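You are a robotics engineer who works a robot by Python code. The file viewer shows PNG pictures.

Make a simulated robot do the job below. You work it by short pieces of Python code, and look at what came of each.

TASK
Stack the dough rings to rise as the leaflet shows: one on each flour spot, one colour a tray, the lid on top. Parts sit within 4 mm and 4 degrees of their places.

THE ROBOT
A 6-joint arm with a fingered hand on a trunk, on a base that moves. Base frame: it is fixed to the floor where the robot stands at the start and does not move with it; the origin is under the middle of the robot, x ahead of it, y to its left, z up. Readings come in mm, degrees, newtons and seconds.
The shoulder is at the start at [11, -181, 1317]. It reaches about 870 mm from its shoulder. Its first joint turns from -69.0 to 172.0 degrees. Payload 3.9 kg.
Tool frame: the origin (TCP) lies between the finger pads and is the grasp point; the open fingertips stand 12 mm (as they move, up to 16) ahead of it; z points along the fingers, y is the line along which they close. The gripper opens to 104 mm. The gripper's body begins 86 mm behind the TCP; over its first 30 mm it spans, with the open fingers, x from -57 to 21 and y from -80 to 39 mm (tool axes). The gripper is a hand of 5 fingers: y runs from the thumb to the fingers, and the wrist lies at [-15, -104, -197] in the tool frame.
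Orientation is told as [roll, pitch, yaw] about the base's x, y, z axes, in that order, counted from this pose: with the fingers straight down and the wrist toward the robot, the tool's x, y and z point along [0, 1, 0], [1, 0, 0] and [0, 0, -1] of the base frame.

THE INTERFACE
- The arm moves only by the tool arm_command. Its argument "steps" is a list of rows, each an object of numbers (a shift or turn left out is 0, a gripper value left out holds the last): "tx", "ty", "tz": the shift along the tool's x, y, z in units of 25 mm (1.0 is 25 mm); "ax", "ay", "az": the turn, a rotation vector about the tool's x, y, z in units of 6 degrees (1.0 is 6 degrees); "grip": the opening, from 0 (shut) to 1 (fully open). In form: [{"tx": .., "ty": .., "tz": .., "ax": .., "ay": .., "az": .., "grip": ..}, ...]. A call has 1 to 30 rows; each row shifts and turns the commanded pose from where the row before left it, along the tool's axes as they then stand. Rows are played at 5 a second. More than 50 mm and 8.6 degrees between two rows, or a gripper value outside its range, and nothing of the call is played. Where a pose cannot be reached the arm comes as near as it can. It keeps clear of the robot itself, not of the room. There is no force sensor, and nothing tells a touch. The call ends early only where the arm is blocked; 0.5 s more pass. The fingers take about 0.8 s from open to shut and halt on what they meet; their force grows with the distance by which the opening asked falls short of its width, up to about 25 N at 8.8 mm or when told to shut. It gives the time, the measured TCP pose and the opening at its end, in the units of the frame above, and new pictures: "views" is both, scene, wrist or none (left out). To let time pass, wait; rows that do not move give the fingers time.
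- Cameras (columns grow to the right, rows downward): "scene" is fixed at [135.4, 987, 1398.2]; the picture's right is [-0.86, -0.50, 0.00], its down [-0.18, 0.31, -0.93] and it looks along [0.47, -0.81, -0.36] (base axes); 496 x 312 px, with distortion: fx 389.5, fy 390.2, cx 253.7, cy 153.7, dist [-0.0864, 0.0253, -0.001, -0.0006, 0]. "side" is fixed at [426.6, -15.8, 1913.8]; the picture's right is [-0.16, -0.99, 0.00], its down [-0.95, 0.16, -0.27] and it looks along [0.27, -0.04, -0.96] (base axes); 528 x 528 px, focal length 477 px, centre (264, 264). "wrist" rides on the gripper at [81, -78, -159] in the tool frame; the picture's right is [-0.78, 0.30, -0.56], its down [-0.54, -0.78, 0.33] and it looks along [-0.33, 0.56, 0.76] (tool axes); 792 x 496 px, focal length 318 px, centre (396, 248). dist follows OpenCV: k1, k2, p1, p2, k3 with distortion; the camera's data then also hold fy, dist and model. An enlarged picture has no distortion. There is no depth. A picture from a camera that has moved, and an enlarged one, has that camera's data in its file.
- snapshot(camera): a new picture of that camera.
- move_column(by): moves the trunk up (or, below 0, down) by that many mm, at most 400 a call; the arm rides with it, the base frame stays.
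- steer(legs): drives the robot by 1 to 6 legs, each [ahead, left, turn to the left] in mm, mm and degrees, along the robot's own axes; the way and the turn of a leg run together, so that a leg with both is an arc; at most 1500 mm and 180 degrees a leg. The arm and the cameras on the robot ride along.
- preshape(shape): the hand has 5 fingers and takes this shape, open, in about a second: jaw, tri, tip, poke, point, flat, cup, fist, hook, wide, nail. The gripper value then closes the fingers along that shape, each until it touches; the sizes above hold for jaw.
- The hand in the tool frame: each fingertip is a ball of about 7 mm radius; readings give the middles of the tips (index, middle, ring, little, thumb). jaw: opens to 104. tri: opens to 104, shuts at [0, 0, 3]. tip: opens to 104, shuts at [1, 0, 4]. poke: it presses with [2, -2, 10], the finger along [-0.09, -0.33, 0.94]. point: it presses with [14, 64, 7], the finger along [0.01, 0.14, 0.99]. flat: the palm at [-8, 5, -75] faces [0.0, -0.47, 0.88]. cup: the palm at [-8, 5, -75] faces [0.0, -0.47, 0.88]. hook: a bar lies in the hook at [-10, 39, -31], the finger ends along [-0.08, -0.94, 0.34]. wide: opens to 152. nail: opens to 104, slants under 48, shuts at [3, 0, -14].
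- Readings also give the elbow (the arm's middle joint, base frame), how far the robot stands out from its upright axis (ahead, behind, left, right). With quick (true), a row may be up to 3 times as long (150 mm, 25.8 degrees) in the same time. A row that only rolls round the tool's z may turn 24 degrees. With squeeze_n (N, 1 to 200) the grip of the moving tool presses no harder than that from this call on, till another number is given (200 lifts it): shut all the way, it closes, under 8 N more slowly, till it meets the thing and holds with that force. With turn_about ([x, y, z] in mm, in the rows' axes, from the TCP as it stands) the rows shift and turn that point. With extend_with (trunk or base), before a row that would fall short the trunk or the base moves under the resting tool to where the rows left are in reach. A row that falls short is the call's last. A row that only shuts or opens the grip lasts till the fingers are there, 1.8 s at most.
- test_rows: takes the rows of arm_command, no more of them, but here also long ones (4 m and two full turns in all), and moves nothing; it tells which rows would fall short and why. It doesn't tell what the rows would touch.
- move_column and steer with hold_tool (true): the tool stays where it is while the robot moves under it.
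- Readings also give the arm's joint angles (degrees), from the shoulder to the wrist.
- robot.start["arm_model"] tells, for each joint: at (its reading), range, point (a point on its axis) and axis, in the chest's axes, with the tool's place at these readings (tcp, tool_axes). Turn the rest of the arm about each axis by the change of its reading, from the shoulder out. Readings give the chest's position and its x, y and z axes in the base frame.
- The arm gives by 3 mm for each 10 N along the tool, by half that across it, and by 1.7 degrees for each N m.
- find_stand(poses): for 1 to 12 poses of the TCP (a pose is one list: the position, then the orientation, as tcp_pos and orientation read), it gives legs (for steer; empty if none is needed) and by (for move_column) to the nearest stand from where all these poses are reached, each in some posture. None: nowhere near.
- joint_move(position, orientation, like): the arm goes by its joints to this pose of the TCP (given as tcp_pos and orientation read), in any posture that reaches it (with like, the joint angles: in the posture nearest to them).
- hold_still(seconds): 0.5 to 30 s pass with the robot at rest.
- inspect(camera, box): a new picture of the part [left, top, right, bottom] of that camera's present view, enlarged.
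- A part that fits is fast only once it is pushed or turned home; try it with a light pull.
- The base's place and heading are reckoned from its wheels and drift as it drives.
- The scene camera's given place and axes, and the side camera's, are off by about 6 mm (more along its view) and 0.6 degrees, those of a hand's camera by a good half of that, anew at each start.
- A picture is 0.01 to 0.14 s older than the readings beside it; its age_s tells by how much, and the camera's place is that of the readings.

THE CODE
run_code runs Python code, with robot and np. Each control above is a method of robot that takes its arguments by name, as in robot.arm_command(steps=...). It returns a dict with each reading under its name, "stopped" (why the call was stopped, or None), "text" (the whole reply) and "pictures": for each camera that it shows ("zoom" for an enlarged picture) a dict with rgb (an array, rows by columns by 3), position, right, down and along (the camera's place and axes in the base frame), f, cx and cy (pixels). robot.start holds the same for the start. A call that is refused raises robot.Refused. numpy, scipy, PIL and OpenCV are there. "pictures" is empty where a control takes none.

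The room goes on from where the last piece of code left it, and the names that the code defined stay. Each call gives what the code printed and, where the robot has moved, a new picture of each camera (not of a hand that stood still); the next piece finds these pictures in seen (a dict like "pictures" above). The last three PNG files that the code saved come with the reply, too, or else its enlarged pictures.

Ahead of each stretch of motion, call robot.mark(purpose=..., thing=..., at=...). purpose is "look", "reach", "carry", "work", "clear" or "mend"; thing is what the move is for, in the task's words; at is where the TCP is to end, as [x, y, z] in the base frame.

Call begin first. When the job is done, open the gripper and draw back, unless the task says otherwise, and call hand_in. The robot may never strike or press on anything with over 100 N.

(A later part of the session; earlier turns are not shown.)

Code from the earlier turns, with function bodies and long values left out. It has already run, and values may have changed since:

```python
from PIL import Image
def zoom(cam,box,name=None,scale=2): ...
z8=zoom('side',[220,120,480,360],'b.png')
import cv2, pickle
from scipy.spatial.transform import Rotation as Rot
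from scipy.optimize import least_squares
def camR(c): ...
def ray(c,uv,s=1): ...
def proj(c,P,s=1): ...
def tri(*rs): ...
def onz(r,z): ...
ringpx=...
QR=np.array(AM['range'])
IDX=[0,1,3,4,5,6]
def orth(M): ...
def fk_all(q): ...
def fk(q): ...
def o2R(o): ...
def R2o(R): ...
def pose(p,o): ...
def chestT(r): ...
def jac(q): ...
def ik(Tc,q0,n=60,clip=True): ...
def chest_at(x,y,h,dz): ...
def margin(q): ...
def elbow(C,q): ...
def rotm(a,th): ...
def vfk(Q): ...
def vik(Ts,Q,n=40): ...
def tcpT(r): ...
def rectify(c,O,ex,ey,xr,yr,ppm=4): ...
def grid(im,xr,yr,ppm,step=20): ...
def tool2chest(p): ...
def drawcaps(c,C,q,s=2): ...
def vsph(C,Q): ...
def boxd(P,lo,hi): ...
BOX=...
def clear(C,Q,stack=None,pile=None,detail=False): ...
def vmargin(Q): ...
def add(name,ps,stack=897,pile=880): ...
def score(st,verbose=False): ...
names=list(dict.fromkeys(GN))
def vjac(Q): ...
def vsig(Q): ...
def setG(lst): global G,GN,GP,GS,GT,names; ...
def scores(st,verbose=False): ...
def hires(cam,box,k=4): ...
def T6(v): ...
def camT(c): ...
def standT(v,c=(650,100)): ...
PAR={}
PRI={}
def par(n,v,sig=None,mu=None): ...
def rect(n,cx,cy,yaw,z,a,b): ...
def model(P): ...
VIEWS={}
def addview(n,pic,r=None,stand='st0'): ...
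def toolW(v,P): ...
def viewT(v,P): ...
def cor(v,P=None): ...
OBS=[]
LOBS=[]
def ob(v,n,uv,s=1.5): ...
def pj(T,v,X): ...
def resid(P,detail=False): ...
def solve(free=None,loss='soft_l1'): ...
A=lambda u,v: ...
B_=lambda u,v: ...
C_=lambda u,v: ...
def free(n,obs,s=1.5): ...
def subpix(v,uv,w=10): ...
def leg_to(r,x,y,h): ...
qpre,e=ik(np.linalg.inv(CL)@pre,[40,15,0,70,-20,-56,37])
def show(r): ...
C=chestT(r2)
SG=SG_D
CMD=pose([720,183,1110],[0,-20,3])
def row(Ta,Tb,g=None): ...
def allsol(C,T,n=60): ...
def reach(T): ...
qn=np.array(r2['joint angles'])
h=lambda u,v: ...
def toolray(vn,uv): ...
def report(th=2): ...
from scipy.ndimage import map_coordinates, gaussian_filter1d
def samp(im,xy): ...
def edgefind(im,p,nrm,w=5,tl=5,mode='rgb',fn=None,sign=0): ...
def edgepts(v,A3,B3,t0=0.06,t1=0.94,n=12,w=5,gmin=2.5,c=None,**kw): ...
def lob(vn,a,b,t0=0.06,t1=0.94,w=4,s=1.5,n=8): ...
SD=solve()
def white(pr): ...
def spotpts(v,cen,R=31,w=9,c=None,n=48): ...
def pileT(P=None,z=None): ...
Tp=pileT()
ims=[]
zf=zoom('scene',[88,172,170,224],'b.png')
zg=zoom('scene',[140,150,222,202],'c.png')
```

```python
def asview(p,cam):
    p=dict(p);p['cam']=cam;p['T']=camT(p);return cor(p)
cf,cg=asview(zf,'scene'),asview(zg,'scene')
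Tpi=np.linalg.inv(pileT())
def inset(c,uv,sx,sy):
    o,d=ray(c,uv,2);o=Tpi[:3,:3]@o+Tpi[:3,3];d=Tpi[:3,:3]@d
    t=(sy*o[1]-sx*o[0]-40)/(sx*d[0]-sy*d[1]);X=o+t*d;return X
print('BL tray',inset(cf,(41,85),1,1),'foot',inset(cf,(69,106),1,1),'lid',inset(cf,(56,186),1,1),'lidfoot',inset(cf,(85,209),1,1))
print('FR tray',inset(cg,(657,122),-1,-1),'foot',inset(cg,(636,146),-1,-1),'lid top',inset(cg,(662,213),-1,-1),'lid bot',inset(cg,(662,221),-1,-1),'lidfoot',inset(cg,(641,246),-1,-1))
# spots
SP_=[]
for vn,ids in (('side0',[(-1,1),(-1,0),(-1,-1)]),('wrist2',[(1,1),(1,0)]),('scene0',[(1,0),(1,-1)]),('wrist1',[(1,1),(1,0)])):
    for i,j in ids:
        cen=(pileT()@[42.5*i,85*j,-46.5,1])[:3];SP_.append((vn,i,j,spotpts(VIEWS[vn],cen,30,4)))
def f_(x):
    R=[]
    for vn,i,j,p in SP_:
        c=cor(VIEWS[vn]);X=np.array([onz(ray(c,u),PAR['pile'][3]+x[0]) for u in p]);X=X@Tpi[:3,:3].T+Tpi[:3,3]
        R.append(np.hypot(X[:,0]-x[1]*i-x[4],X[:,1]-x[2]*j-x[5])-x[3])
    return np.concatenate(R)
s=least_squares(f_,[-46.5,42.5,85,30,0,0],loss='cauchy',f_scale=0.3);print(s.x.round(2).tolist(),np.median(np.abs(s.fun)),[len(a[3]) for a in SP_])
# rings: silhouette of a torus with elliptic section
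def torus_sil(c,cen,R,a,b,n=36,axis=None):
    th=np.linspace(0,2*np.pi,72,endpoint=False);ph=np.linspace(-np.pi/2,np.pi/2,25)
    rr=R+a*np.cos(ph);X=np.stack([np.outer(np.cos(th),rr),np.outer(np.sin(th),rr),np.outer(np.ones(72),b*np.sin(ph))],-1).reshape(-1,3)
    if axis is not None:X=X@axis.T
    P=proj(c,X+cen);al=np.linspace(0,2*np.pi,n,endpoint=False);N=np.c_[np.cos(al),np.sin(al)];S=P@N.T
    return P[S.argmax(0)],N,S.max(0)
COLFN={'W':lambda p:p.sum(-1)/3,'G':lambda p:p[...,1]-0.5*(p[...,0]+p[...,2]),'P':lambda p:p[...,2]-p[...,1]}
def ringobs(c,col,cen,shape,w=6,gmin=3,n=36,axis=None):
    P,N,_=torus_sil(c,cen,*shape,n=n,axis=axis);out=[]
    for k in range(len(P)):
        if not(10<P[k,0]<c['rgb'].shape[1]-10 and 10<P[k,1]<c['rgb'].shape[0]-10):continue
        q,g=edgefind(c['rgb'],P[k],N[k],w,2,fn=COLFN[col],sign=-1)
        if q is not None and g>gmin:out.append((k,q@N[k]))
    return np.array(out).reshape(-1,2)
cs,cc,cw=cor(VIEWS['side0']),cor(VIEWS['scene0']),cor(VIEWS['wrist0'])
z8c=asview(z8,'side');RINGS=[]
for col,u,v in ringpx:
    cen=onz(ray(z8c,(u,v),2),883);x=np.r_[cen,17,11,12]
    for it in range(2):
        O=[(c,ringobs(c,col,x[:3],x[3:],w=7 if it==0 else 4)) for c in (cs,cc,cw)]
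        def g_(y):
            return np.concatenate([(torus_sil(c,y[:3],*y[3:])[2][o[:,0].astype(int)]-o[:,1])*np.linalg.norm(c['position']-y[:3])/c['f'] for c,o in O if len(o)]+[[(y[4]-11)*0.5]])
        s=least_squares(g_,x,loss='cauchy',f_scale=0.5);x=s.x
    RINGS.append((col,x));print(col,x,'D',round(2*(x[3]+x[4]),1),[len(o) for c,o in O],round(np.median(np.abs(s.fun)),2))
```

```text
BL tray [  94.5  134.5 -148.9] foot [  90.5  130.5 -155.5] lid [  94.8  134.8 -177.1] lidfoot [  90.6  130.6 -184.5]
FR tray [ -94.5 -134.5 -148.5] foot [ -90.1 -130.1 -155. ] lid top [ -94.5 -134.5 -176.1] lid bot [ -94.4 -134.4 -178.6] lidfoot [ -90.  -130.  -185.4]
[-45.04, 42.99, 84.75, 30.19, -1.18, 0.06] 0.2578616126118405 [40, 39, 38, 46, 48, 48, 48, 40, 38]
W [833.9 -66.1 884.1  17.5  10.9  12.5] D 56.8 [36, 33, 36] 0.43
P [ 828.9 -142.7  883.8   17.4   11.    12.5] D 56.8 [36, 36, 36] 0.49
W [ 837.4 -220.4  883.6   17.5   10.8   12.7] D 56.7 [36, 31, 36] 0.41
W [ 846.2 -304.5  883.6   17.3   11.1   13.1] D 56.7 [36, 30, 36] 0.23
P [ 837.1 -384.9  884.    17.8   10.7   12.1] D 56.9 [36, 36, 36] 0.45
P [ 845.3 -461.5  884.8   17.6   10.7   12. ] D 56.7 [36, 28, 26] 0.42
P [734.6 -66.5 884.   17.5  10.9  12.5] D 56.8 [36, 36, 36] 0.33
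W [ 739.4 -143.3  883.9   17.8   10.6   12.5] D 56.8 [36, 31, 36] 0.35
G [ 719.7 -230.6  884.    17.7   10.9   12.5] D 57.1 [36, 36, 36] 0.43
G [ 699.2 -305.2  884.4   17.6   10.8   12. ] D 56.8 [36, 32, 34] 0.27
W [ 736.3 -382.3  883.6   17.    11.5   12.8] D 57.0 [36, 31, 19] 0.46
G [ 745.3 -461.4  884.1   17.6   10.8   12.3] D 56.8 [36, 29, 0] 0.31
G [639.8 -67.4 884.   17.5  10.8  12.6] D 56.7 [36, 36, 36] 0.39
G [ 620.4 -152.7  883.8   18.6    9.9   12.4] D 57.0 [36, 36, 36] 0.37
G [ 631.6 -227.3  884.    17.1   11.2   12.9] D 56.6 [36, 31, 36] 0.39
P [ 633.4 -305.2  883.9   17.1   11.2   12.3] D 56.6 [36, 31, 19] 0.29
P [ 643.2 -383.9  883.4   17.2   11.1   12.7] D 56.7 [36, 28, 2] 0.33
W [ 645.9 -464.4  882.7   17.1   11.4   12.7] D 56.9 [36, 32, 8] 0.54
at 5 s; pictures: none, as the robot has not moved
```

```python
def j2min(q1): return np.interp(q1,[-40,-20,-10,0,10,20,30,40,55,90],[4.5,3.3,1.5,0,-4,-8.8,-12,-15.3,-18.6,-23])
def vmargin(Q): return np.minimum(np.minimum(Q[:,IDX]-QR[IDX,0],QR[IDX,1]-Q[:,IDX]).min(1),Q[:,1]-j2min(Q[:,0]))
BOX['awn']=([828,-800,1277],[1200,360,1305]);BOX['base']=([570,47,0],[788,343,891])
def baseT(z=None):
    b=PAR['base'];T=np.eye(4);T[:3,:3]=Rot.from_euler('z',b[2],degrees=True).as_matrix();T[:3,3]=[b[0],b[1],b[3] if z is None else z];return T
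def spot(i,j,z): return (baseT(z)@[42.5*i,85*j,0,1])[:3]
SEEDS=np.array([[-10,70,0,70,70,-50,0.],[30,-5,0,90,-30,-70,30]])
G=[]
add('pile1',[pose([909,183,1060],[0,-20,3.3])]);add('pile3',[pose([909,183,932],[0,-15,3.3])],990)
add('set1',[pose([585,192,914],[0,-20,2])]);add('set3',[pose([585,192,1030],[0,-20,2])])
for nm,p in [('rB',[837,-220,884]),('rM',[739,-143,884]),('rF',[620,-153,884]),('rFL',[640,-67,884])]:
    add(nm,[pose(p,[0,0,y]) for y in (-60,-45,-30,-15,0,15,30)],945,1015)
for z in (906,1050):
    add('sFL%d'%z,[pose(spot(-1,1,z),[0,0,-35])]);add('sFM%d'%z,[pose(spot(-1,0,z),[0,0,35])])
    add('sBL%d'%z,[pose(spot(1,1,z),[0,0,-50])]);add('sBM%d'%z,[pose(spot(1,0,z),[0,0,50])])
setG(G);RES={}
for x in (40,70,100,130):
  for y in (40,80,120,160,200,240,280):
    for h in (25,30,36,42,48,54,60):
        RES[(x,y,h,35)]=scores((x,y,h,35))
print(names)
o=sorted(RES,key=lambda k:-RES[k].min())
for k in o[:8]:print(k,RES[k].round(0))
print('trays only')
o=sorted(RES,key=lambda k:-RES[k][:4].min())
for k in o[:8]:print(k,RES[k].round(0))
print('now',scores((73,135,40.7,35)).round())
for h in (44,47,50,53):print(h,scores((73,135,h,35)).round())
```

```text
['pile1', 'pile3', 'set1', 'set3', 'rB', 'rM', 'rF', 'rFL', 'sFL906', 'sFM906', 'sBL906', 'sBM906', 'sFL1050', 'sFM1050', 'sBL1050', 'sBM1050']
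(70, 160, 42, 35) [29. 13. -2. -3.  3. 20. -3. 20.  4. 24. 16. 32.  6. 21.  9. 35.]
(70, 40, 54, 35) [28.  7. -4. -4. 20. 20. -4. 20. 10. 22.  4. 32.  5. 22. 10. 35.]
(40, 120, 48, 35) [29. -7.  3.  5. -4. 20. -5. 20. 11. 29. 18. 31.  7. 26. 12. 38.]
(70, 80, 48, 35) [29.  7. -6. -8. 20. 20.  6. 20.  6. 20. 16. 32.  7. 21. 11. 32.]
(100, 240, 30, 35) [30. 16. -6. -8. -9. 20. 20. 20. -6. 20.  7. 32. -5. 18.  8. 28.]
(130, 280, 30, 35) [29. 16. -2. -2. -7. 20. -8. 20. -9. 28.  6. 32. -6.  8.  8. 31.]
(70, 120, 48, 35) [29. 10. -2. -2. 19. 20. -9. 20.  7. 26. 20. 32.  5. 20.  7. 34.]
(40, 40, 54, 35) [ 28. -10.   1.   3.  19.  20.  -3.  20.  14.  26.  -5.  32.   8.  25.  16.  36.]
trays only
(40, 160, 54, 35) [ 28.  12.  16.  14.  -9.  13. -20.  -5.  18.  32.  24.  32.  -3. -30.   4. -11.]
(70, 280, 36, 35) [ 29.  16.  14.  10. -22.  20. -10.  20.   6.  32.  17.  32.   6. -10.   8.  28.]
(40, 200, 48, 35) [ 29.  10.  16.  14. -17.  20. -17.   5.  15.  32.  26.  32.   2. -22.   7.  12.]
(70, 200, 48, 35) [ 29.  13.  11.  10.  -5.  16. -20.  -6.  11.  32.  21.  31.   0. -27.   2.  -7.]
(70, 240, 42, 35) [ 29.  16.  12.  10. -15.  20. -15.  10.   8.  32.  20.  32.   3. -19.   5.  15.]
(70, 160, 54, 35) [ 28.  10.  11.  11.  11.  -5. -26. -11.  13.  29.  19.  32.  -5. -32.   0. -18.]
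(40, 120, 60, 35) [ 28.   9.  17.  15.   6.  -8. -30. -13.  17.  27.  23.  31.  -5. -35.   3. -20.]
(40, 80, 60, 35) [ 28.   8.  11.  18.  12.   5. -23.  -3.  19.  32.  26.  32.   0. -15.   6.  -3.]
now [ 29.   6.  -7. -11.  14.  20.  16.  20.   1.  18.  14.  32.   2.  21.  11.  30.]
44 [29. 11. -4. -6. 17. 20. -3. 20.  4. 22. 17. 32.  6. 21.  9. 34.]
47 [ 29.  11.  -1.  -1.  17.  20. -10.  20.   7.  27.  19.  32.   5.  18.   7.  33.]
50 [ 29.  11.   2.   4.  17.  20. -18.  15.   9.  32.  21.  32.   2.   2.   4.  22.]
53 [ 28.  10.   5.   9.  15.   5. -23.  -3.  11.  31.  21.  31.  -2. -15.   2.  -3.]
at 5 s; pictures: none, as the robot has not moved
```

```python
def turned(T,dh,c=(73,135)):
    return standT([0,0,dh],c)@T
def jpath(C,qa,qb,n=21):
    Q=qa+np.linspace(0,1,n)[:,None]*(qb-qa);P_=np.array([(C@fk(q))[:3,3] for q in Q]);d=P_[-1]-P_[0];L=np.linalg.norm(d);d/=L
    t=np.clip((P_-P_[0])@d,0,L);dev=np.linalg.norm(P_-P_[0]-t[:,None]*d,axis=1).max()
    return Q,dev,min(P_[0,2],P_[-1,2])-P_[:,2].min()
for p in ([700,185,1080],[740,200,1080],[700,240,1060],[660,200,1050]):
  for o in ([0,-20,3],[0,-20,-12],[0,-30,3],[0,-30,-12]):
    T=turned(pose(p,o),-13.5);sol=allsol(C,T,40);qq,e=ik(np.linalg.inv(C)@T,qpre);Q,dev,sink=jpath(C,qn,qq)
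    print(p,o,T[:3,3].round(),sol,'dev',round(dev),round(sink),round(clear(C,Q,891,1060).min()))
```

```text
[700, 185, 1080] [0, -20, 3] [ 694.   37. 1080.] [[-39, 130, 117, -146, 62, -44], [-8, 46, 123, -7, -86, 69], [-8, 81, 120, -158, 81, -93], [-38, 96, 126, 10, -77, 122]] dev 81 0 81
[700, 185, 1080] [0, -20, -12] [ 694.   37. 1080.] [[-47, 145, 110, -128, 62, -33], [5, 30, 116, -23, -97, 62], [-46, 118, 126, 29, -82, 147]] dev 132 0 60
[700, 185, 1080] [0, -30, 3] [ 694.   37. 1080.] [[-49, 140, 120, -153, 74, -26], [-11, 40, 121, -23, -79, 70], [-49, 103, 126, 0, -84, 136]] dev 73 0 87
[700, 185, 1080] [0, -30, -12] [ 694.   37. 1080.] [[2, 25, 114, -37, -88, 64], [-54, 125, 126, 25, -90, 157]] dev 123 0 64
[740, 200, 1080] [0, -20, 3] [ 737.   42. 1080.] [[1, 71, 111, -161, 79, -107], [1, 42, 114, -6, -83, 63], [-43, 135, 108, -143, 54, -44], [-42, 107, 118, 15, -68, 129]] dev 99 0 55
[740, 200, 1080] [0, -20, -12] [ 737.   42. 1080.] [[11, 30, 106, -22, -92, 61], [-48, 124, 118, 33, -73, 147]] dev 144 0 40
[740, 200, 1080] [0, -30, 3] [ 737.   42. 1080.] [[-50, 141, 111, -152, 66, -28], [-3, 38, 113, -21, -75, 66], [-50, 111, 118, 4, -76, 140]] dev 89 0 62
[740, 200, 1080] [0, -30, -12] [ 737.   42. 1080.] [[8, 26, 105, -35, -84, 64], [-55, 129, 118, 28, -82, 157]] dev 134 0 43
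[700, 240, 1060] [0, -20, 3] [ 707.   91. 1060.] [[6, 25, 113, -20, -84, 53], [-52, 124, 121, 19, -70, 148]] dev 139 0 59
[700, 240, 1060] [0, -20, -12] [ 707.   91. 1060.] [[13, 17, 105, -34, -91, 57], [-55, 140, 120, 40, -71, 161]] dev 183 0 44
[700, 240, 1060] [0, -30, 3] [ 707.   91. 1060.] [[1, 21, 112, -33, -73, 57], [-59, 129, 122, 13, -81, 157]] dev 124 0 67
[700, 240, 1060] [0, -30, -12] [ 707.   91. 1060.] [[9, 13, 104, -47, -82, 61], [9, 37, 118, 155, 97, -120], [-60, 145, 120, 38, -81, 169]] dev 172 0 47
[660, 200, 1050] [0, -20, 3] [ 659.   61. 1050.] [[-7, 30, 123, -19, -85, 60], [-51, 111, 130, 10, -80, 142]] dev 105 0 90
[660, 200, 1050] [0, -20, -12] [ 659.   61. 1050.] [[3, 18, 116, -34, -94, 59], [-54, 130, 130, 32, -82, 162]] dev 152 0 70
[660, 200, 1050] [0, -30, 3] [ 659.   61. 1050.] [[-11, 25, 121, -34, -75, 63], [-61, 118, 129, 4, -90, 154]] dev 92 0 95
[660, 200, 1050] [0, -30, -12] [ 659.   61. 1050.] [[-1, 14, 114, -47, -84, 63], [-2, 44, 127, 159, 103, -112], [-61, 137, 129, 32, -91, 172]] dev 141 0 74
at 5 s; pictures: none, as the robot has not moved
```

```python
cands=[]
SU=np.array([[-50,130,0,120,20,-70,150.],[-45,135,0,112,-145,62,-40]])
for x in (620,660,700,740):
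 for y in (160,200,240,280):
  for z in (1000,1040,1080):
   for o in ([0,-20,3],[0,-30,3],[0,-40,3],[0,-20,-12],[0,-30,-12]):
    cands.append(([x,y,z],o,turned(pose([x,y,z],o),-13.5)))
Tc=np.linalg.inv(C)@np.array([c[2] for c in cands]);n=len(cands)
Qd,ed=vik(Tc,np.tile(qpre,(n,1)));eu=np.min([vik(Tc,np.tile(s,(n,1)),60)[1] for s in SU],0)
out=[]
for c,q,e1,e2 in zip(cands,Qd,ed,eu):
    if e1<0.5 and e2>8 and vmargin(q[None])[0]>4:
        Q,dev,sink=jpath(C,qn,q);out.append((round(dev),round(sink),round(clear(C,Q,891,1060).min()),c[0],c[1],q[IDX].round().tolist(),round(e2)))
for o_ in sorted(out)[:25]:print(o_)
```

```text
(61, 0, 115, [620, 160, 1040], [0, -40, 3], [-26.0, 24.0, 123.0, -52.0, -66.0, 79.0], 75)
(67, 0, 107, [660, 160, 1040], [0, -40, 3], [-24.0, 32.0, 119.0, -46.0, -67.0, 83.0], 39)
(75, 0, 93, [700, 160, 1040], [0, -40, 3], [-21.0, 38.0, 114.0, -42.0, -66.0, 86.0], 12)
(76, 0, 113, [620, 160, 1000], [0, -30, 3], [-25.0, 24.0, 122.0, -41.0, -68.0, 74.0], 70)
(80, 0, 111, [620, 160, 1000], [0, -40, 3], [-27.0, 21.0, 116.0, -58.0, -61.0, 85.0], 143)
(83, 0, 104, [660, 160, 1000], [0, -30, 3], [-22.0, 32.0, 117.0, -35.0, -68.0, 78.0], 33)
(85, 0, 107, [620, 200, 1040], [0, -40, 3], [-18.0, 13.0, 120.0, -56.0, -62.0, 70.0], 71)
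(88, 0, 101, [660, 160, 1000], [0, -40, 3], [-24.0, 28.0, 112.0, -52.0, -61.0, 88.0], 105)
(92, 0, 90, [700, 160, 1000], [0, -30, 3], [-19.0, 37.0, 112.0, -30.0, -66.0, 80.0], 16)
(93, 0, 96, [660, 200, 1040], [0, -40, 3], [-15.0, 21.0, 115.0, -50.0, -64.0, 73.0], 48)
(99, 0, 86, [700, 160, 1000], [0, -40, 3], [-20.0, 33.0, 107.0, -48.0, -60.0, 90.0], 88)
(101, 0, 80, [700, 200, 1040], [0, -40, 3], [-11.0, 27.0, 110.0, -45.0, -63.0, 76.0], 30)
(104, 0, 104, [620, 200, 1000], [0, -30, 3], [-16.0, 14.0, 118.0, -45.0, -66.0, 65.0], 71)
(105, 0, 103, [620, 200, 1000], [0, -40, 3], [-19.0, 13.0, 113.0, -61.0, -58.0, 78.0], 127)
(111, 0, 61, [740, 200, 1040], [0, -40, 3], [-8.0, 31.0, 104.0, -41.0, -61.0, 78.0], 20)
(112, 0, 92, [660, 200, 1000], [0, -30, 3], [-13.0, 21.0, 114.0, -39.0, -67.0, 68.0], 50)
(113, 0, 67, [740, 160, 1000], [0, -40, 3], [-16.0, 37.0, 101.0, -44.0, -57.0, 91.0], 84)
(114, 0, 90, [660, 200, 1000], [0, -40, 3], [-16.0, 19.0, 109.0, -55.0, -59.0, 80.0], 116)
(121, 0, 96, [620, 160, 1000], [0, -30, -12], [-15.0, 13.0, 117.0, -50.0, -79.0, 72.0], 55)
(122, 0, 84, [660, 240, 1040], [0, -40, 3], [-7.0, 13.0, 111.0, -54.0, -61.0, 67.0], 48)
(123, 0, 76, [700, 200, 1000], [0, -30, 3], [-10.0, 27.0, 108.0, -34.0, -65.0, 70.0], 35)
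(125, 0, 74, [700, 200, 1000], [0, -40, 3], [-12.0, 24.0, 103.0, -51.0, -58.0, 82.0], 105)
(127, 0, 88, [620, 200, 1080], [0, -30, -12], [-1.0, 7.0, 122.0, -52.0, -86.0, 54.0], 11)
(130, 0, 68, [700, 240, 1040], [0, -40, 3], [-4.0, 19.0, 106.0, -49.0, -61.0, 69.0], 40)
(131, 0, 83, [660, 160, 1000], [0, -30, -12], [-11.0, 20.0, 112.0, -44.0, -79.0, 75.0], 41)
at 5 s; pictures: none, as the robot has not moved
```

```python
Tv=turned(pose([700,200,1040],[0,-40,3]),-13.5);qv,e=ik(np.linalg.inv(C)@Tv,qpre);print(Tv[:3,3],R2o(Tv[:3,:3]),qv)
print(robot.test_rows(steps=[row(CMD,Tv)])['text'].split('\n')[0])
robot.mark(purpose='reach',thing='top tray of the pile',at=[float(a) for a in Tv[:3,3]])
try:
    r=robot.joint_move(position=[float(a) for a in Tv[:3,3]],orientation=[float(a) for a in R2o(Tv[:3,:3])],like=[float(a) for a in qv]);show(r);CMD=Tv
except robot.Refused as ex: print('refused',ex)
```

```text
[ 697.8   51.8 1040. ] [ -0.  -40.  -10.5] [-11.5  27.    0.  110.1 -45.2 -63.   75.6]
would fall short: row 1 (row 1: joint 1 at its end (1 is at the shoulder); short by 13.0 mm and 2.0 degrees; another posture of the arm reaches the last pose; with extend_with the robot looks for a place from which the rows are in reach)
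None t 10.6 tcp [697.3, 52.2, 1039.7] [0.3, -39.9, -10.5] w 103.6 q [-11.5, 26.7, 0.0, 110.8, -45.2, -63.1, 75.2] base [72.9, 135.0, 40.7] chest [52.7, 109.1, 1352.2]
at 11 s; pictures: scene, wrist, side
```

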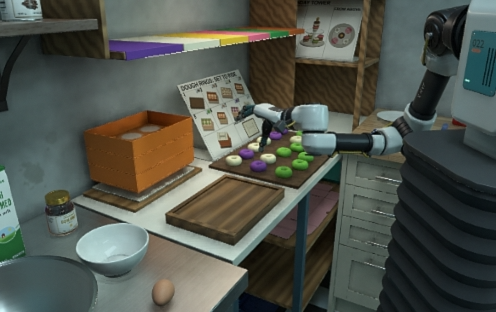

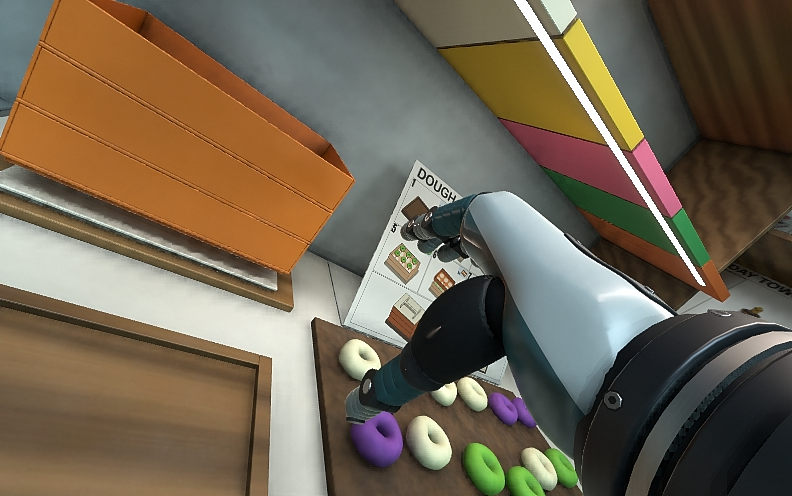

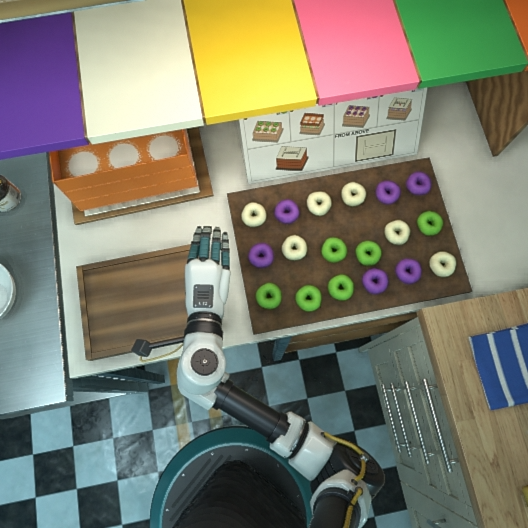

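```python
r3=r;par('n3',np.zeros(6),[.7,.7,.7,.12,.12,.12])
for c_,box,k in (('wrist',[0,0,600,496],3),('side',[140,215,272,347],4)):
    v=addview(c_+'3',hires(c_,box,k),r3,'st1');v['noise']='n3'
Image.fromarray(VIEWS['wrist3']['rgb']).save('a.png');Image.fromarray(VIEWS['side3']['rgb']).resize((1056,1056),Image.LANCZOS).save('b.png')
G=[]
add('pile1',[pose([909,183,1060],[0,-20,3.3])]);add('pile1b',[pose([909,183,1030],[0,-20,3.3])]);add('pile3',[pose([909,183,932],[0,-15,3.3])],990)
for p_ in (-20,-35):
    add('set1%d'%p_,[pose([585,192,914],[0,p_,2])]);add('set3%d'%p_,[pose([585,192,1040],[0,p_,2])])
setG(G);RES={}
for x in (30,50,70,90):
  for y in (135,160,190,220,250):
    for h in (42,46,50,54,58,62):
        RES[(x,y,h,35)]=scores((x,y,h,35))
o=sorted(RES,key=lambda k:-RES[k].min())
for k in o[:14]:print(k,RES[k].round(0))
```

```text
(30, 135, 58, 35) [28. 39. 11. 18. 14. 14. 20.]
(50, 190, 50, 35) [29. 39. 13. 15. 11. 12. 17.]
(50, 160, 54, 35) [28. 39. 11. 14. 11. 11. 16.]
(50, 220, 46, 35) [29. 39. 16. 16. 10. 13. 16.]
(50, 250, 42, 35) [29. 40. 13. 17. 10. 15. 16.]
(50, 135, 58, 35) [28. 38.  9. 15. 12. 11. 16.]
(50, 160, 58, 35) [28. 38.  9. 19.  9. 14. 15.]
(70, 190, 50, 35) [28. 39. 12. 12.  8.  9. 13.]
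(50, 190, 46, 35) [29. 39. 14. 10. 13.  8. 10.]
(70, 220, 46, 35) [29. 39. 14. 13.  8. 11. 14.]
(70, 250, 42, 35) [29. 39. 16. 15.  8. 13. 14.]
(70, 160, 54, 35) [28. 39. 10. 11.  9.  8. 11.]
(50, 135, 62, 35) [28. 36.  7. 20.  8. 14. 16.]
(70, 135, 58, 35) [28. 38.  8. 11. 10.  7. 11.]
at 11 s; pictures: a.png, b.png
```

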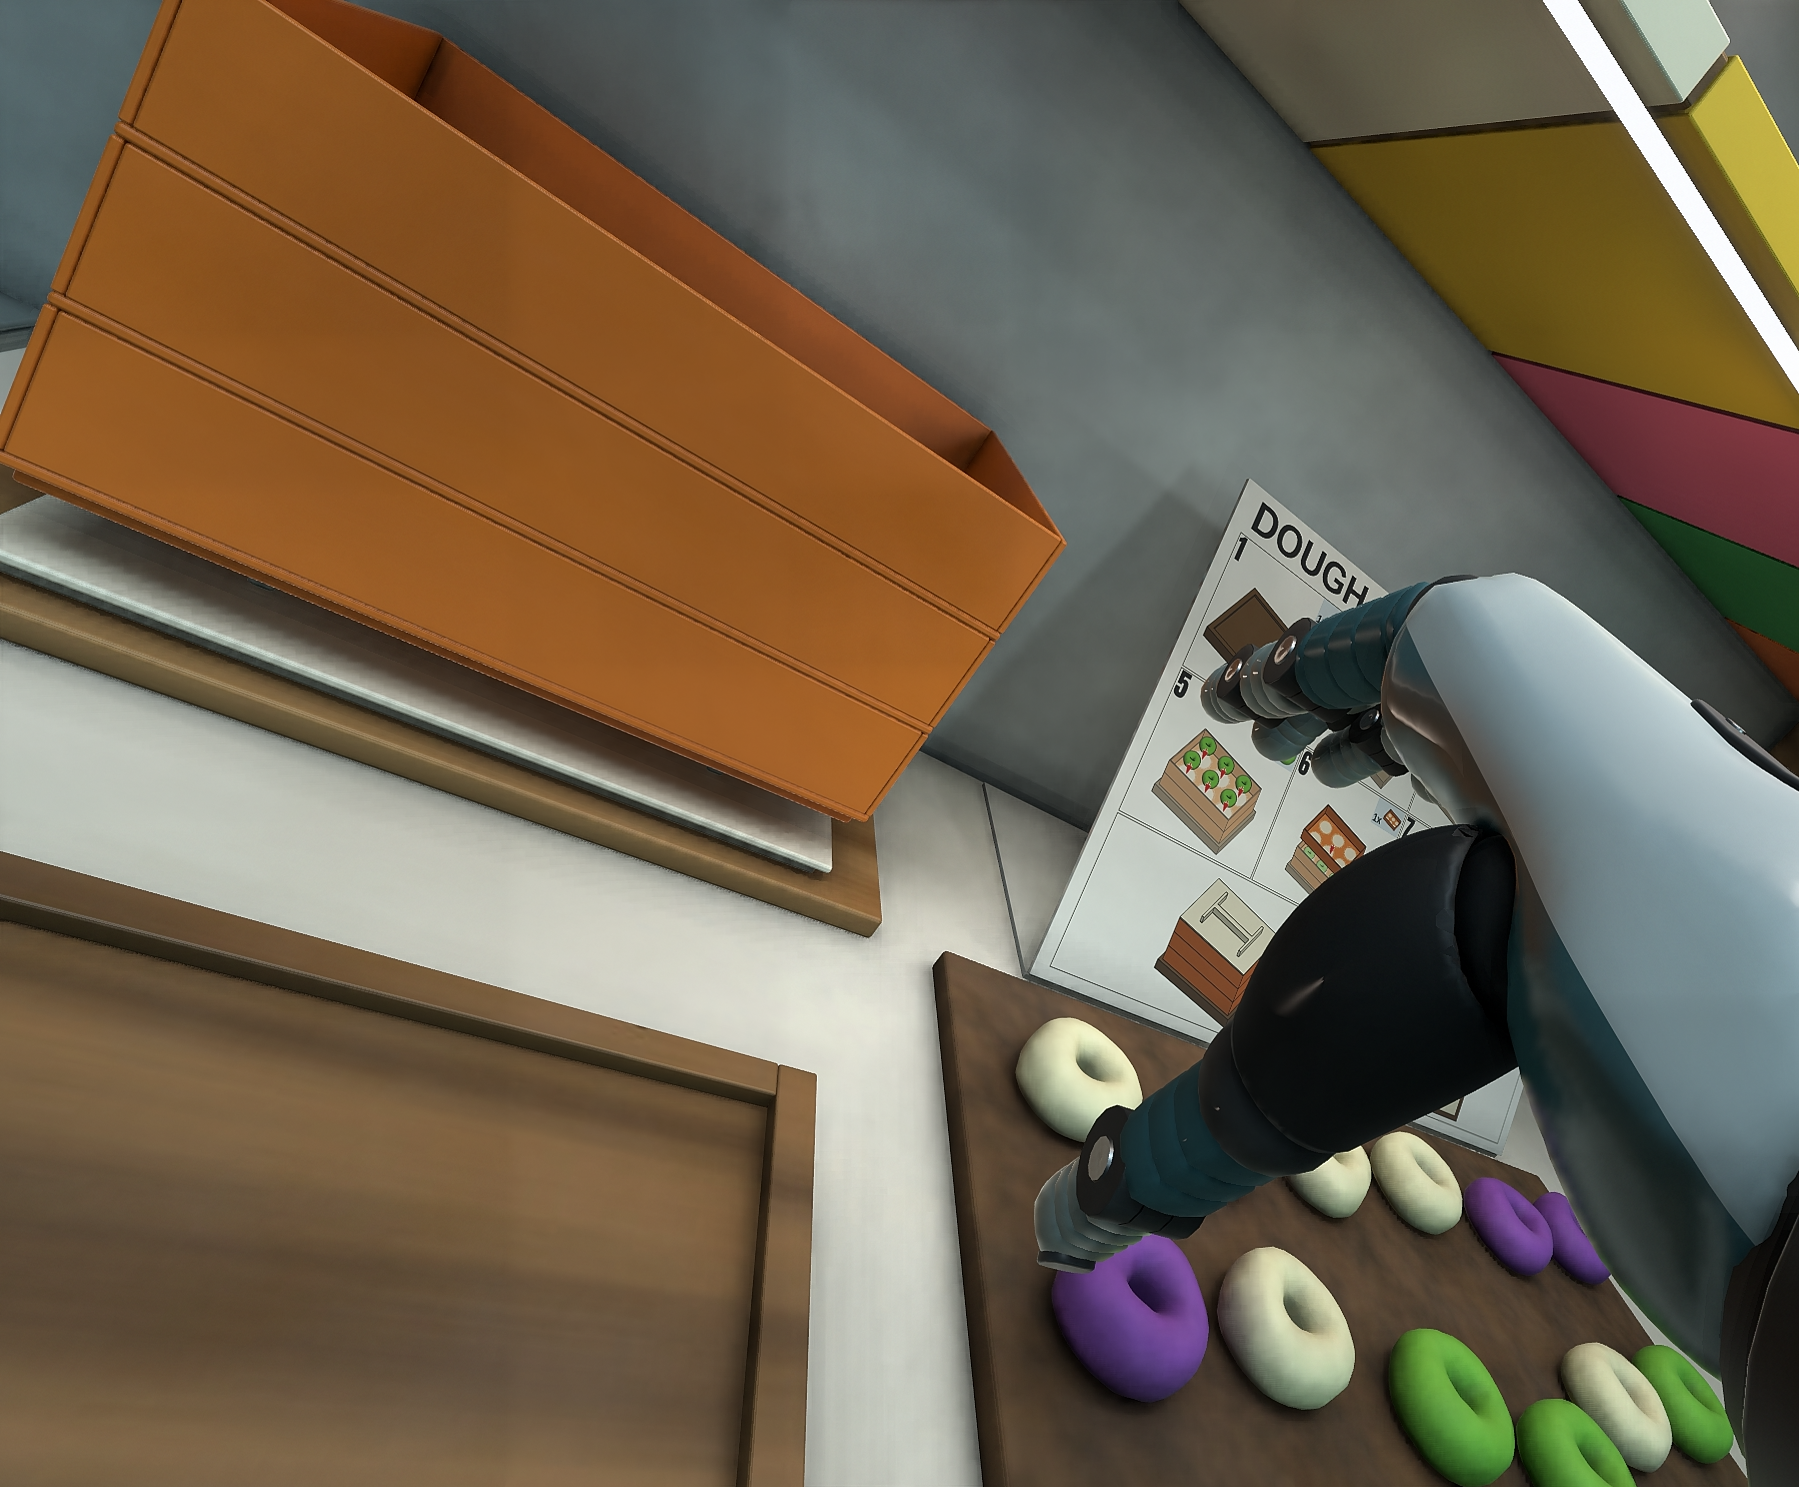

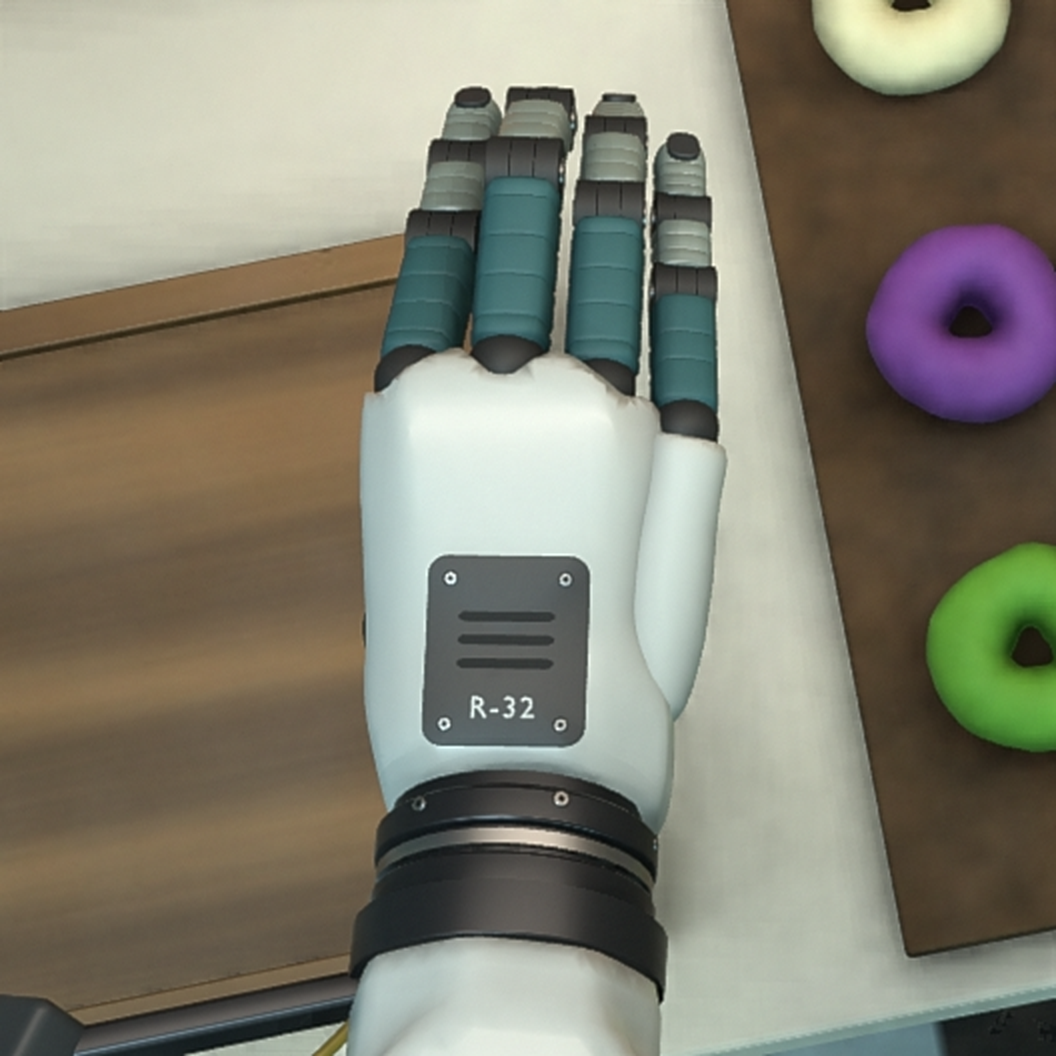

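```python
for n,uv in dict(boBR=(817,1074),biBR=(776,1096),t3FR=(1066,543),t3BR=(991,429),t3BL=(439,33),t0FR=(865,822),bdBL=(946,952),p_lfL=(1030,973)).items(): ob('wrist3',n,uv,3)
for n,uv in dict(h_s1=h(450,578),h_s2=h(566,579),h_s3=h(560,724),h_s4=h(444,723)).items(): ob('side3',n,uv,1)
solve(['n3']);
lob('wrist3','boBL','boBR',0.4,0.9);lob('wrist3','boBR','boFR',0.1,0.4);lob('wrist3','t3BL','t3BR');lob('wrist3','t3FR','t0FR');lob('wrist3','t3FR','t3BR');lob('wrist3','t3FL','t3FR',0.2,0.8)
LOBS[:]=[l for l in LOBS if not(l[0]=='side0' and l[1]=='t3FL' and l[2]=='t3FR') and not(l[0]=='scene0' and l[1]=='t0FL')]
SD=solve()
for k in ['scene','side','wrist','base','pile','tray','st1','n3']:print(k,PAR[k].round(2).tolist(),SD[k].round(2).tolist())
from scipy.spatial.transform import Slerp
def plan(T_from,wps,g0,v=42,va=7.5,blend=30,endv=8,startv=14):
    """wps: list of (T,grip[,vmax]). returns poses and grips, one a row, on a rounded path with eased speed"""
    Ts=[T_from]+[w[0] for w in wps];gs=[g0]+[w[1] for w in wps];vs=[w[2] if len(w)>2 else v for w in wps]
    for i in range(1,len(gs)):
        if gs[i] is None:gs[i]=gs[i-1]
    P=np.array([T[:3,3] for T in Ts]);Rs=Rot.from_matrix([T[:3,:3] for T in Ts]);sl=Slerp(np.arange(len(Ts)),Rs)
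    L=np.linalg.norm(np.diff(P,axis=0),axis=1);A_=np.degrees((Rs[:-1].inv()*Rs[1:]).magnitude());D=np.maximum(np.maximum(L,A_*v/va),1e-3)
    S=np.r_[0,np.cumsum(D)];s=np.linspace(0,S[-1],max(20,int(S[-1]*2)));u=np.interp(s,S,np.arange(len(S)))
    X=np.array([np.interp(s,S,P[:,k]) for k in range(3)]).T
    bl=np.broadcast_to(blend,(len(Ts)-2,)) if len(Ts)>2 else []
    for i in range(1,len(Ts)-1):
        b=min(bl[i-1],D[i-1]*0.5,D[i]*0.5)
        if b<=0:continue
        m=np.abs(s-S[i])<b;t=((s[m]-S[i]+b)/(2*b))[:,None];a=P[i]+(P[i-1]-P[i])*b/D[i-1];c=P[i]+(P[i+1]-P[i])*b/D[i]
        X[m]=(1-t)**2*a+2*t*(1-t)*P[i]+t*t*c
    vm=np.array(vs,float)[np.minimum(u.astype(int),len(vs)-1)];ds=s[1]-s[0];acc=16.
    vm[0]=min(vm[0],startv*0.6);vm[-1]=min(vm[-1],endv*0.6)
    for i in range(1,len(s)):vm[i]=min(vm[i],np.sqrt(vm[i-1]**2+2*acc*ds))
    for i in range(len(s)-2,-1,-1):vm[i]=min(vm[i],np.sqrt(vm[i+1]**2+2*acc*0.7*ds))
    tt=np.r_[0,np.cumsum(ds/((vm[1:]+vm[:-1])/2))];n=max(1,int(np.ceil(tt[-1]-0.15)));sk=np.interp(np.arange(1,n+1)/n*tt[-1],tt,s);out=[]
    for x in sk:
        T=np.eye(4);uu=np.interp(x,s,u);T[:3,:3]=sl([min(uu,len(Ts)-1)]).as_matrix()[0];T[:3,3]=[np.interp(x,s,X[:,k]) for k in range(3)];out.append((T,float(np.interp(uu,np.arange(len(gs)),gs))))
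    return out
def track(C,q,Ts):
    Ci=np.linalg.inv(C);Q=[];E=[]
    for T in Ts:
        q,e=ik(Ci@T,q,30);Q.append(q);E.append(e)
    return np.array(Q),np.array(E)
ST=dict(r=r3,CMD=CMD,g=1.0,stack=891,pile=1060,stand='st1')
def check(pl,quiet=False):
    r=ST['r'];C=chestT(r);Q,E=track(C,np.array(r['joint angles']),[p[0] for p in pl]);cd=clear(C,Q,ST['stack'],ST['pile'],True);m=vmargin(Q);sg=vsig(Q)*SG
    dq=np.abs(np.diff(np.vstack([r['joint angles'],Q]),axis=0)).max()
    if not quiet:print('rows',len(pl),'ikerr',E.max().round(1),'margin',m.min().round(),'sig',sg.min().round(),'clear',min(cd),'dq',dq.round(),'qend',Q[-1][IDX].round())
    return E.max(),m.min(),min(cd)[0],sg.min()
def mkrows(pl):
    rows=[];T=ST['CMD']
    for Tn,g in pl:rows.append(row(T,Tn,min(1,max(0,g))));T=Tn
    return rows
def run(pl,minclear=10,minm=1.5,**kw):
    e,m,c,sg=check(pl);assert e<1 and m>minm and c>minclear,'check failed'
    rows=mkrows(pl);assert len(rows)<=30,len(rows)
    t=robot.test_rows(steps=rows)['text'];assert 'every row is in reach' in t,t
    r=robot.arm_command(steps=rows,**kw);ST.update(r=r,CMD=pl[-1][0],g=pl[-1][1]);show(r)
    D=np.linalg.inv(tcpT(r))@pl[-1][0];print('cmd-meas',(pl[-1][0][:3,3]-r['tcp_pos']).round(1),np.degrees(Rot.from_matrix(D[:3,:3]).as_rotvec()).round(2).tolist())
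    if r['stopped']: ST['CMD']=tcpT(r);raise RuntimeError('stopped: '+str(r['stopped'])+r['text'])
    return r
def go(wps,minclear=10,minm=1.5,sq=None,**kw):
    return run(plan(ST['CMD'],wps,ST['g'],**kw),minclear,minm,**({} if sq is None else dict(squeeze_n=sq)))
def baseM(r):
    x,y,h_=r['robot x, y, heading'];T=np.eye(4);T[:3,:3]=Rot.from_euler('z',h_,degrees=True).as_matrix();T[:2,3]=x,y;return T
def drive(x,y,h_,name):
    r0=ST['r'];r=robot.steer(legs=[leg_to(r0,x,y,h_)]);show(r)
    ST['CMD']=baseM(r)@np.linalg.inv(baseM(r0))@ST['CMD'];ST['r']=r
    par(name,PAR[ST['stand']].copy(),[4,4,.5]);ST['stand']=name;print('cmd-meas',ST['CMD'][:3,3]-r['tcp_pos']);return r
def W2O(T): return np.linalg.inv(standT(PAR[ST['stand']]))@T
def traygrip(Ttop,depth=27,pitch=-20,up=0,out=0):
    return Ttop@pose([-93.5-out,0,-depth+up],[0,pitch,0])
Tpre=traygrip(pileT(),up=27+16)
robot.mark(purpose='reach',thing='top tray of the pile',at=[float(a) for a in traygrip(pileT())[:3,3]])
drive(55,175,51,'st2')
Tmid=pose([820,185,1082],[0,-24,3])
go([(Tmid,0.45),(W2O(Tpre),0.40)],blend=50)
```

```text
Traceback (most recent call last):
  File "code38", line 3, in <module>
    for n,uv in dict(h_s1=h(450,578),h_s2=h(566,579),h_s3=h(560,724),h_s4=h(444,723)).items(): ob('side3',n,uv,1)
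                          ~^^^^^^^^^
TypeError: 'int' object is not callable
at 11 s; pictures: none, as the robot has not moved
```

```python
hf=lambda u,v:(u/2,v/2)
for n,uv in dict(h_s1=hf(450,578),h_s2=hf(566,579),h_s3=hf(560,724),h_s4=hf(444,723)).items(): ob('side3',n,uv,1)
solve(['n3']);
lob('wrist3','boBL','boBR',0.4,0.9);lob('wrist3','boBR','boFR',0.1,0.4);lob('wrist3','t3BL','t3BR');lob('wrist3','t3FR','t0FR');lob('wrist3','t3FR','t3BR');lob('wrist3','t3FL','t3FR',0.2,0.8)
LOBS[:]=[l for l in LOBS if not(l[0]=='side0' and l[1]=='t3FL' and l[2]=='t3FR') and not(l[0]=='scene0' and l[1]=='t0FL')]
SD=solve()
for k in ['scene','side','wrist','base','pile','tray','st1','n3']:print(k,PAR[k].round(2).tolist(),SD[k].round(2).tolist())
from scipy.spatial.transform import Slerp
def plan(T_from,wps,g0,v=42,va=7.5,blend=30,endv=8,startv=14):
    """wps: list of (T,grip[,vmax]). returns poses and grips, one a row, on a rounded path with eased speed"""
    Ts=[T_from]+[w[0] for w in wps];gs=[g0]+[w[1] for w in wps];vs=[w[2] if len(w)>2 else v for w in wps]
    for i in range(1,len(gs)):
        if gs[i] is None:gs[i]=gs[i-1]
    P=np.array([T[:3,3] for T in Ts]);Rs=Rot.from_matrix([T[:3,:3] for T in Ts]);sl=Slerp(np.arange(len(Ts)),Rs)
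    L=np.linalg.norm(np.diff(P,axis=0),axis=1);A_=np.degrees((Rs[:-1].inv()*Rs[1:]).magnitude());D=np.maximum(np.maximum(L,A_*v/va),1e-3)
    S=np.r_[0,np.cumsum(D)];s=np.linspace(0,S[-1],max(20,int(S[-1]*2)));u=np.interp(s,S,np.arange(len(S)))
    X=np.array([np.interp(s,S,P[:,k]) for k in range(3)]).T
    bl=np.broadcast_to(blend,(len(Ts)-2,)) if len(Ts)>2 else []
    for i in range(1,len(Ts)-1):
        b=min(bl[i-1],D[i-1]*0.5,D[i]*0.5)
        if b<=0:continue
        m=np.abs(s-S[i])<b;t=((s[m]-S[i]+b)/(2*b))[:,None];a=P[i]+(P[i-1]-P[i])*b/D[i-1];c=P[i]+(P[i+1]-P[i])*b/D[i]
        X[m]=(1-t)**2*a+2*t*(1-t)*P[i]+t*t*c
    vm=np.array(vs,float)[np.minimum(u.astype(int),len(vs)-1)];ds=s[1]-s[0];acc=16.
    vm[0]=min(vm[0],startv*0.6);vm[-1]=min(vm[-1],endv*0.6)
    for i in range(1,len(s)):vm[i]=min(vm[i],np.sqrt(vm[i-1]**2+2*acc*ds))
    for i in range(len(s)-2,-1,-1):vm[i]=min(vm[i],np.sqrt(vm[i+1]**2+2*acc*0.7*ds))
    tt=np.r_[0,np.cumsum(ds/((vm[1:]+vm[:-1])/2))];n=max(1,int(np.ceil(tt[-1]-0.15)));sk=np.interp(np.arange(1,n+1)/n*tt[-1],tt,s);out=[]
    for x in sk:
        T=np.eye(4);uu=np.interp(x,s,u);T[:3,:3]=sl([min(uu,len(Ts)-1)]).as_matrix()[0];T[:3,3]=[np.interp(x,s,X[:,k]) for k in range(3)];out.append((T,float(np.interp(uu,np.arange(len(gs)),gs))))
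    return out
def track(C,q,Ts):
    Ci=np.linalg.inv(C);Q=[];E=[]
    for T in Ts:
        q,e=ik(Ci@T,q,30);Q.append(q);E.append(e)
    return np.array(Q),np.array(E)
ST=dict(r=r3,CMD=CMD,g=1.0,stack=891,pile=1060,stand='st1')
def check(pl,quiet=False):
    r=ST['r'];C=chestT(r);Q,E=track(C,np.array(r['joint angles']),[p[0] for p in pl]);cd=clear(C,Q,ST['stack'],ST['pile'],True);m=vmargin(Q);sg=vsig(Q)*SG
    dq=np.abs(np.diff(np.vstack([r['joint angles'],Q]),axis=0)).max()
    if not quiet:print('rows',len(pl),'ikerr',E.max().round(1),'margin',m.min().round(),'sig',sg.min().round(),'clear',min(cd),'dq',dq.round(),'qend',Q[-1][IDX].round())
    return E.max(),m.min(),min(cd)[0],sg.min()
def mkrows(pl):
    rows=[];T=ST['CMD']
    for Tn,g in pl:rows.append(row(T,Tn,min(1,max(0,g))));T=Tn
    return rows
def run(pl,minclear=10,minm=1.5,**kw):
    e,m,c,sg=check(pl);assert e<1 and m>minm and c>minclear,'check failed'
    rows=mkrows(pl);assert len(rows)<=30,len(rows)
    t=robot.test_rows(steps=rows)['text'];assert 'every row is in reach' in t,t
    r=robot.arm_command(steps=rows,**kw);ST.update(r=r,CMD=pl[-1][0],g=pl[-1][1]);show(r)
    D=np.linalg.inv(tcpT(r))@pl[-1][0];print('cmd-meas',(pl[-1][0][:3,3]-r['tcp_pos']).round(1),np.degrees(Rot.from_matrix(D[:3,:3]).as_rotvec()).round(2).tolist())
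    if r['stopped']: ST['CMD']=tcpT(r);raise RuntimeError('stopped: '+str(r['stopped'])+r['text'])
    return r
def go(wps,minclear=10,minm=1.5,sq=None,**kw):
    return run(plan(ST['CMD'],wps,ST['g'],**kw),minclear,minm,**({} if sq is None else dict(squeeze_n=sq)))
def baseM(r):
    x,y,h_=r['robot x, y, heading'];T=np.eye(4);T[:3,:3]=Rot.from_euler('z',h_,degrees=True).as_matrix();T[:2,3]=x,y;return T
def drive(x,y,h_,name):
    r0=ST['r'];r=robot.steer(legs=[leg_to(r0,x,y,h_)]);show(r)
    ST['CMD']=baseM(r)@np.linalg.inv(baseM(r0))@ST['CMD'];ST['r']=r
    par(name,PAR[ST['stand']].copy(),[4,4,.5]);ST['stand']=name;print('cmd-meas',ST['CMD'][:3,3]-r['tcp_pos']);return r
def W2O(T): return np.linalg.inv(standT(PAR[ST['stand']]))@T
def traygrip(Ttop,depth=27,pitch=-20,up=0,out=0):
    return Ttop@pose([-93.5-out,0,-depth+up],[0,pitch,0])
Tpre=traygrip(pileT(),up=27+16)
robot.mark(purpose='reach',thing='top tray of the pile',at=[float(a) for a in traygrip(pileT())[:3,3]])
drive(55,175,51,'st2')
Tmid=pose([820,185,1082],[0,-24,3])
go([(Tmid,0.45),(W2O(Tpre),0.40)],blend=50)
```

```text
cost 68.5 n 676
cost 56.7 n 706
scene [0.77, 3.56, 1.59, 0.08, -0.23, -0.31] [2.74, 1.53, 3.57, 0.07, 0.12, 0.08]
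side [-0.67, -0.17, 2.58, 0.08, 0.29, 0.29] [1.64, 1.63, 2.31, 0.07, 0.07, 0.13]
wrist [-0.59, 1.48, -5.95, -0.03, 0.02, 0.17] [0.57, 0.64, 0.95, 0.09, 0.1, 0.09]
base [678.11, 195.47, 1.81, 890.0, 209.32, 289.09, 184.72, 263.69] [1.59, 1.79, 0.14, 0.97, 0.7, 0.85, 0.69, 0.8]
pile [1001.26, 189.35, 3.31, 1057.54] [2.19, 2.22, 0.15, 0.82]
tray [189.57, 268.9, 3.0, 49.9] [0.83, 0.81, 2.0, 0.21]
st1 [0.89, -0.36, -0.11] [1.41, 1.59, 0.14]
n3 [0.02, -0.04, 0.28, -0.07, 0.02, 0.03] [0.55, 0.54, 0.59, 0.08, 0.09, 0.08]
None t 12.4 tcp [684.5, 206.6, 1040.3] [0.2, -40.0, -0.1] w 103.6 q [-11.4, 26.6, 0.0, 110.6, -45.3, -63.1, 75.0] base [54.3, 172.1, 51.0] chest [38.2, 147.7, 1351.4]
cmd-meas [-0.5 -4.6 -0.3]
rows 8 ikerr 0.0 margin 30.0 sig 66.0 clear (48, 'awn', 5) dq 13.0 qend [ 29.  42.  68.   3. -55.  41.]
None t 15.0 tcp [907.0, 188.2, 1074.1] [0.1, -20.0, 3.6] w 42.2 q [28.3, 41.7, 0.0, 70.0, 2.4, -55.9, 41.1] base [54.4, 172.0, 51.0] chest [40.9, 146.9, 1351.3]
cmd-meas [-0.1 -3.4 -0.6] [-0.0, -0.16, 0.17]
at 15 s; pictures: scene, wrist, side
```

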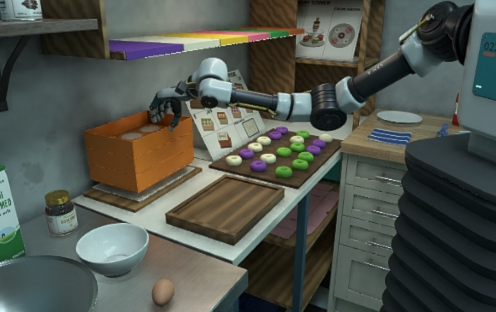

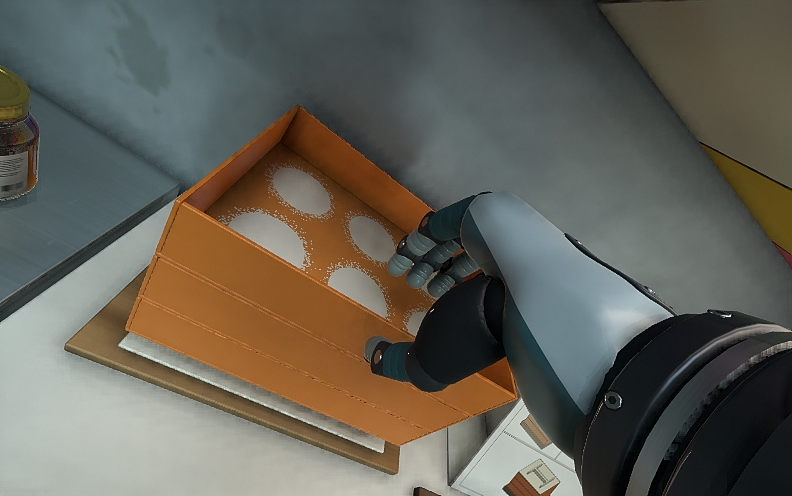

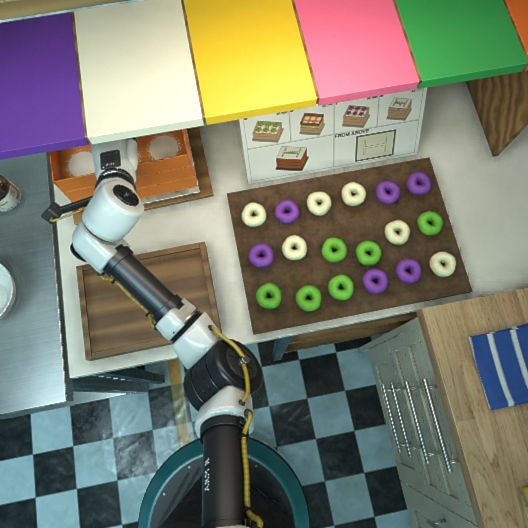

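```python
def record(tag,specs):
    r=ST['r'];par('n'+tag,np.zeros(6),[.7,.7,.7,.12,.12,.12]);out=[]
    for c_,box,k in specs:
        v=addview(c_+tag,hires(c_,box,k),r,ST['stand']);v['noise']='n'+tag;out.append(v)
    return out
def save(v,name,s=1):
    im=Image.fromarray(v['rgb'] if isinstance(v,dict) else v)
    if s!=1:im=im.resize((int(im.width*s),int(im.height*s)),Image.LANCZOS)
    im.save(name)
w4,s4,c4=record('4',[('wrist',[40,90,560,490],3),('side',[50,110,182,242],4),('scene',[130,60,212,150],6)])
print(ST['r']['fingertips'])
save(w4,'a.png');save(s4,'b.png',2);save(c4,'c.png',2)
```

```text
[[6.0, 27.9, 4.3], [-10.7, 27.6, 3.4], [-27.1, 28.6, -0.8], [-43.1, 30.8, -12.5], [-0.2, -29.1, 2.7]]
at 15 s; pictures: a.png, b.png, c.png
```

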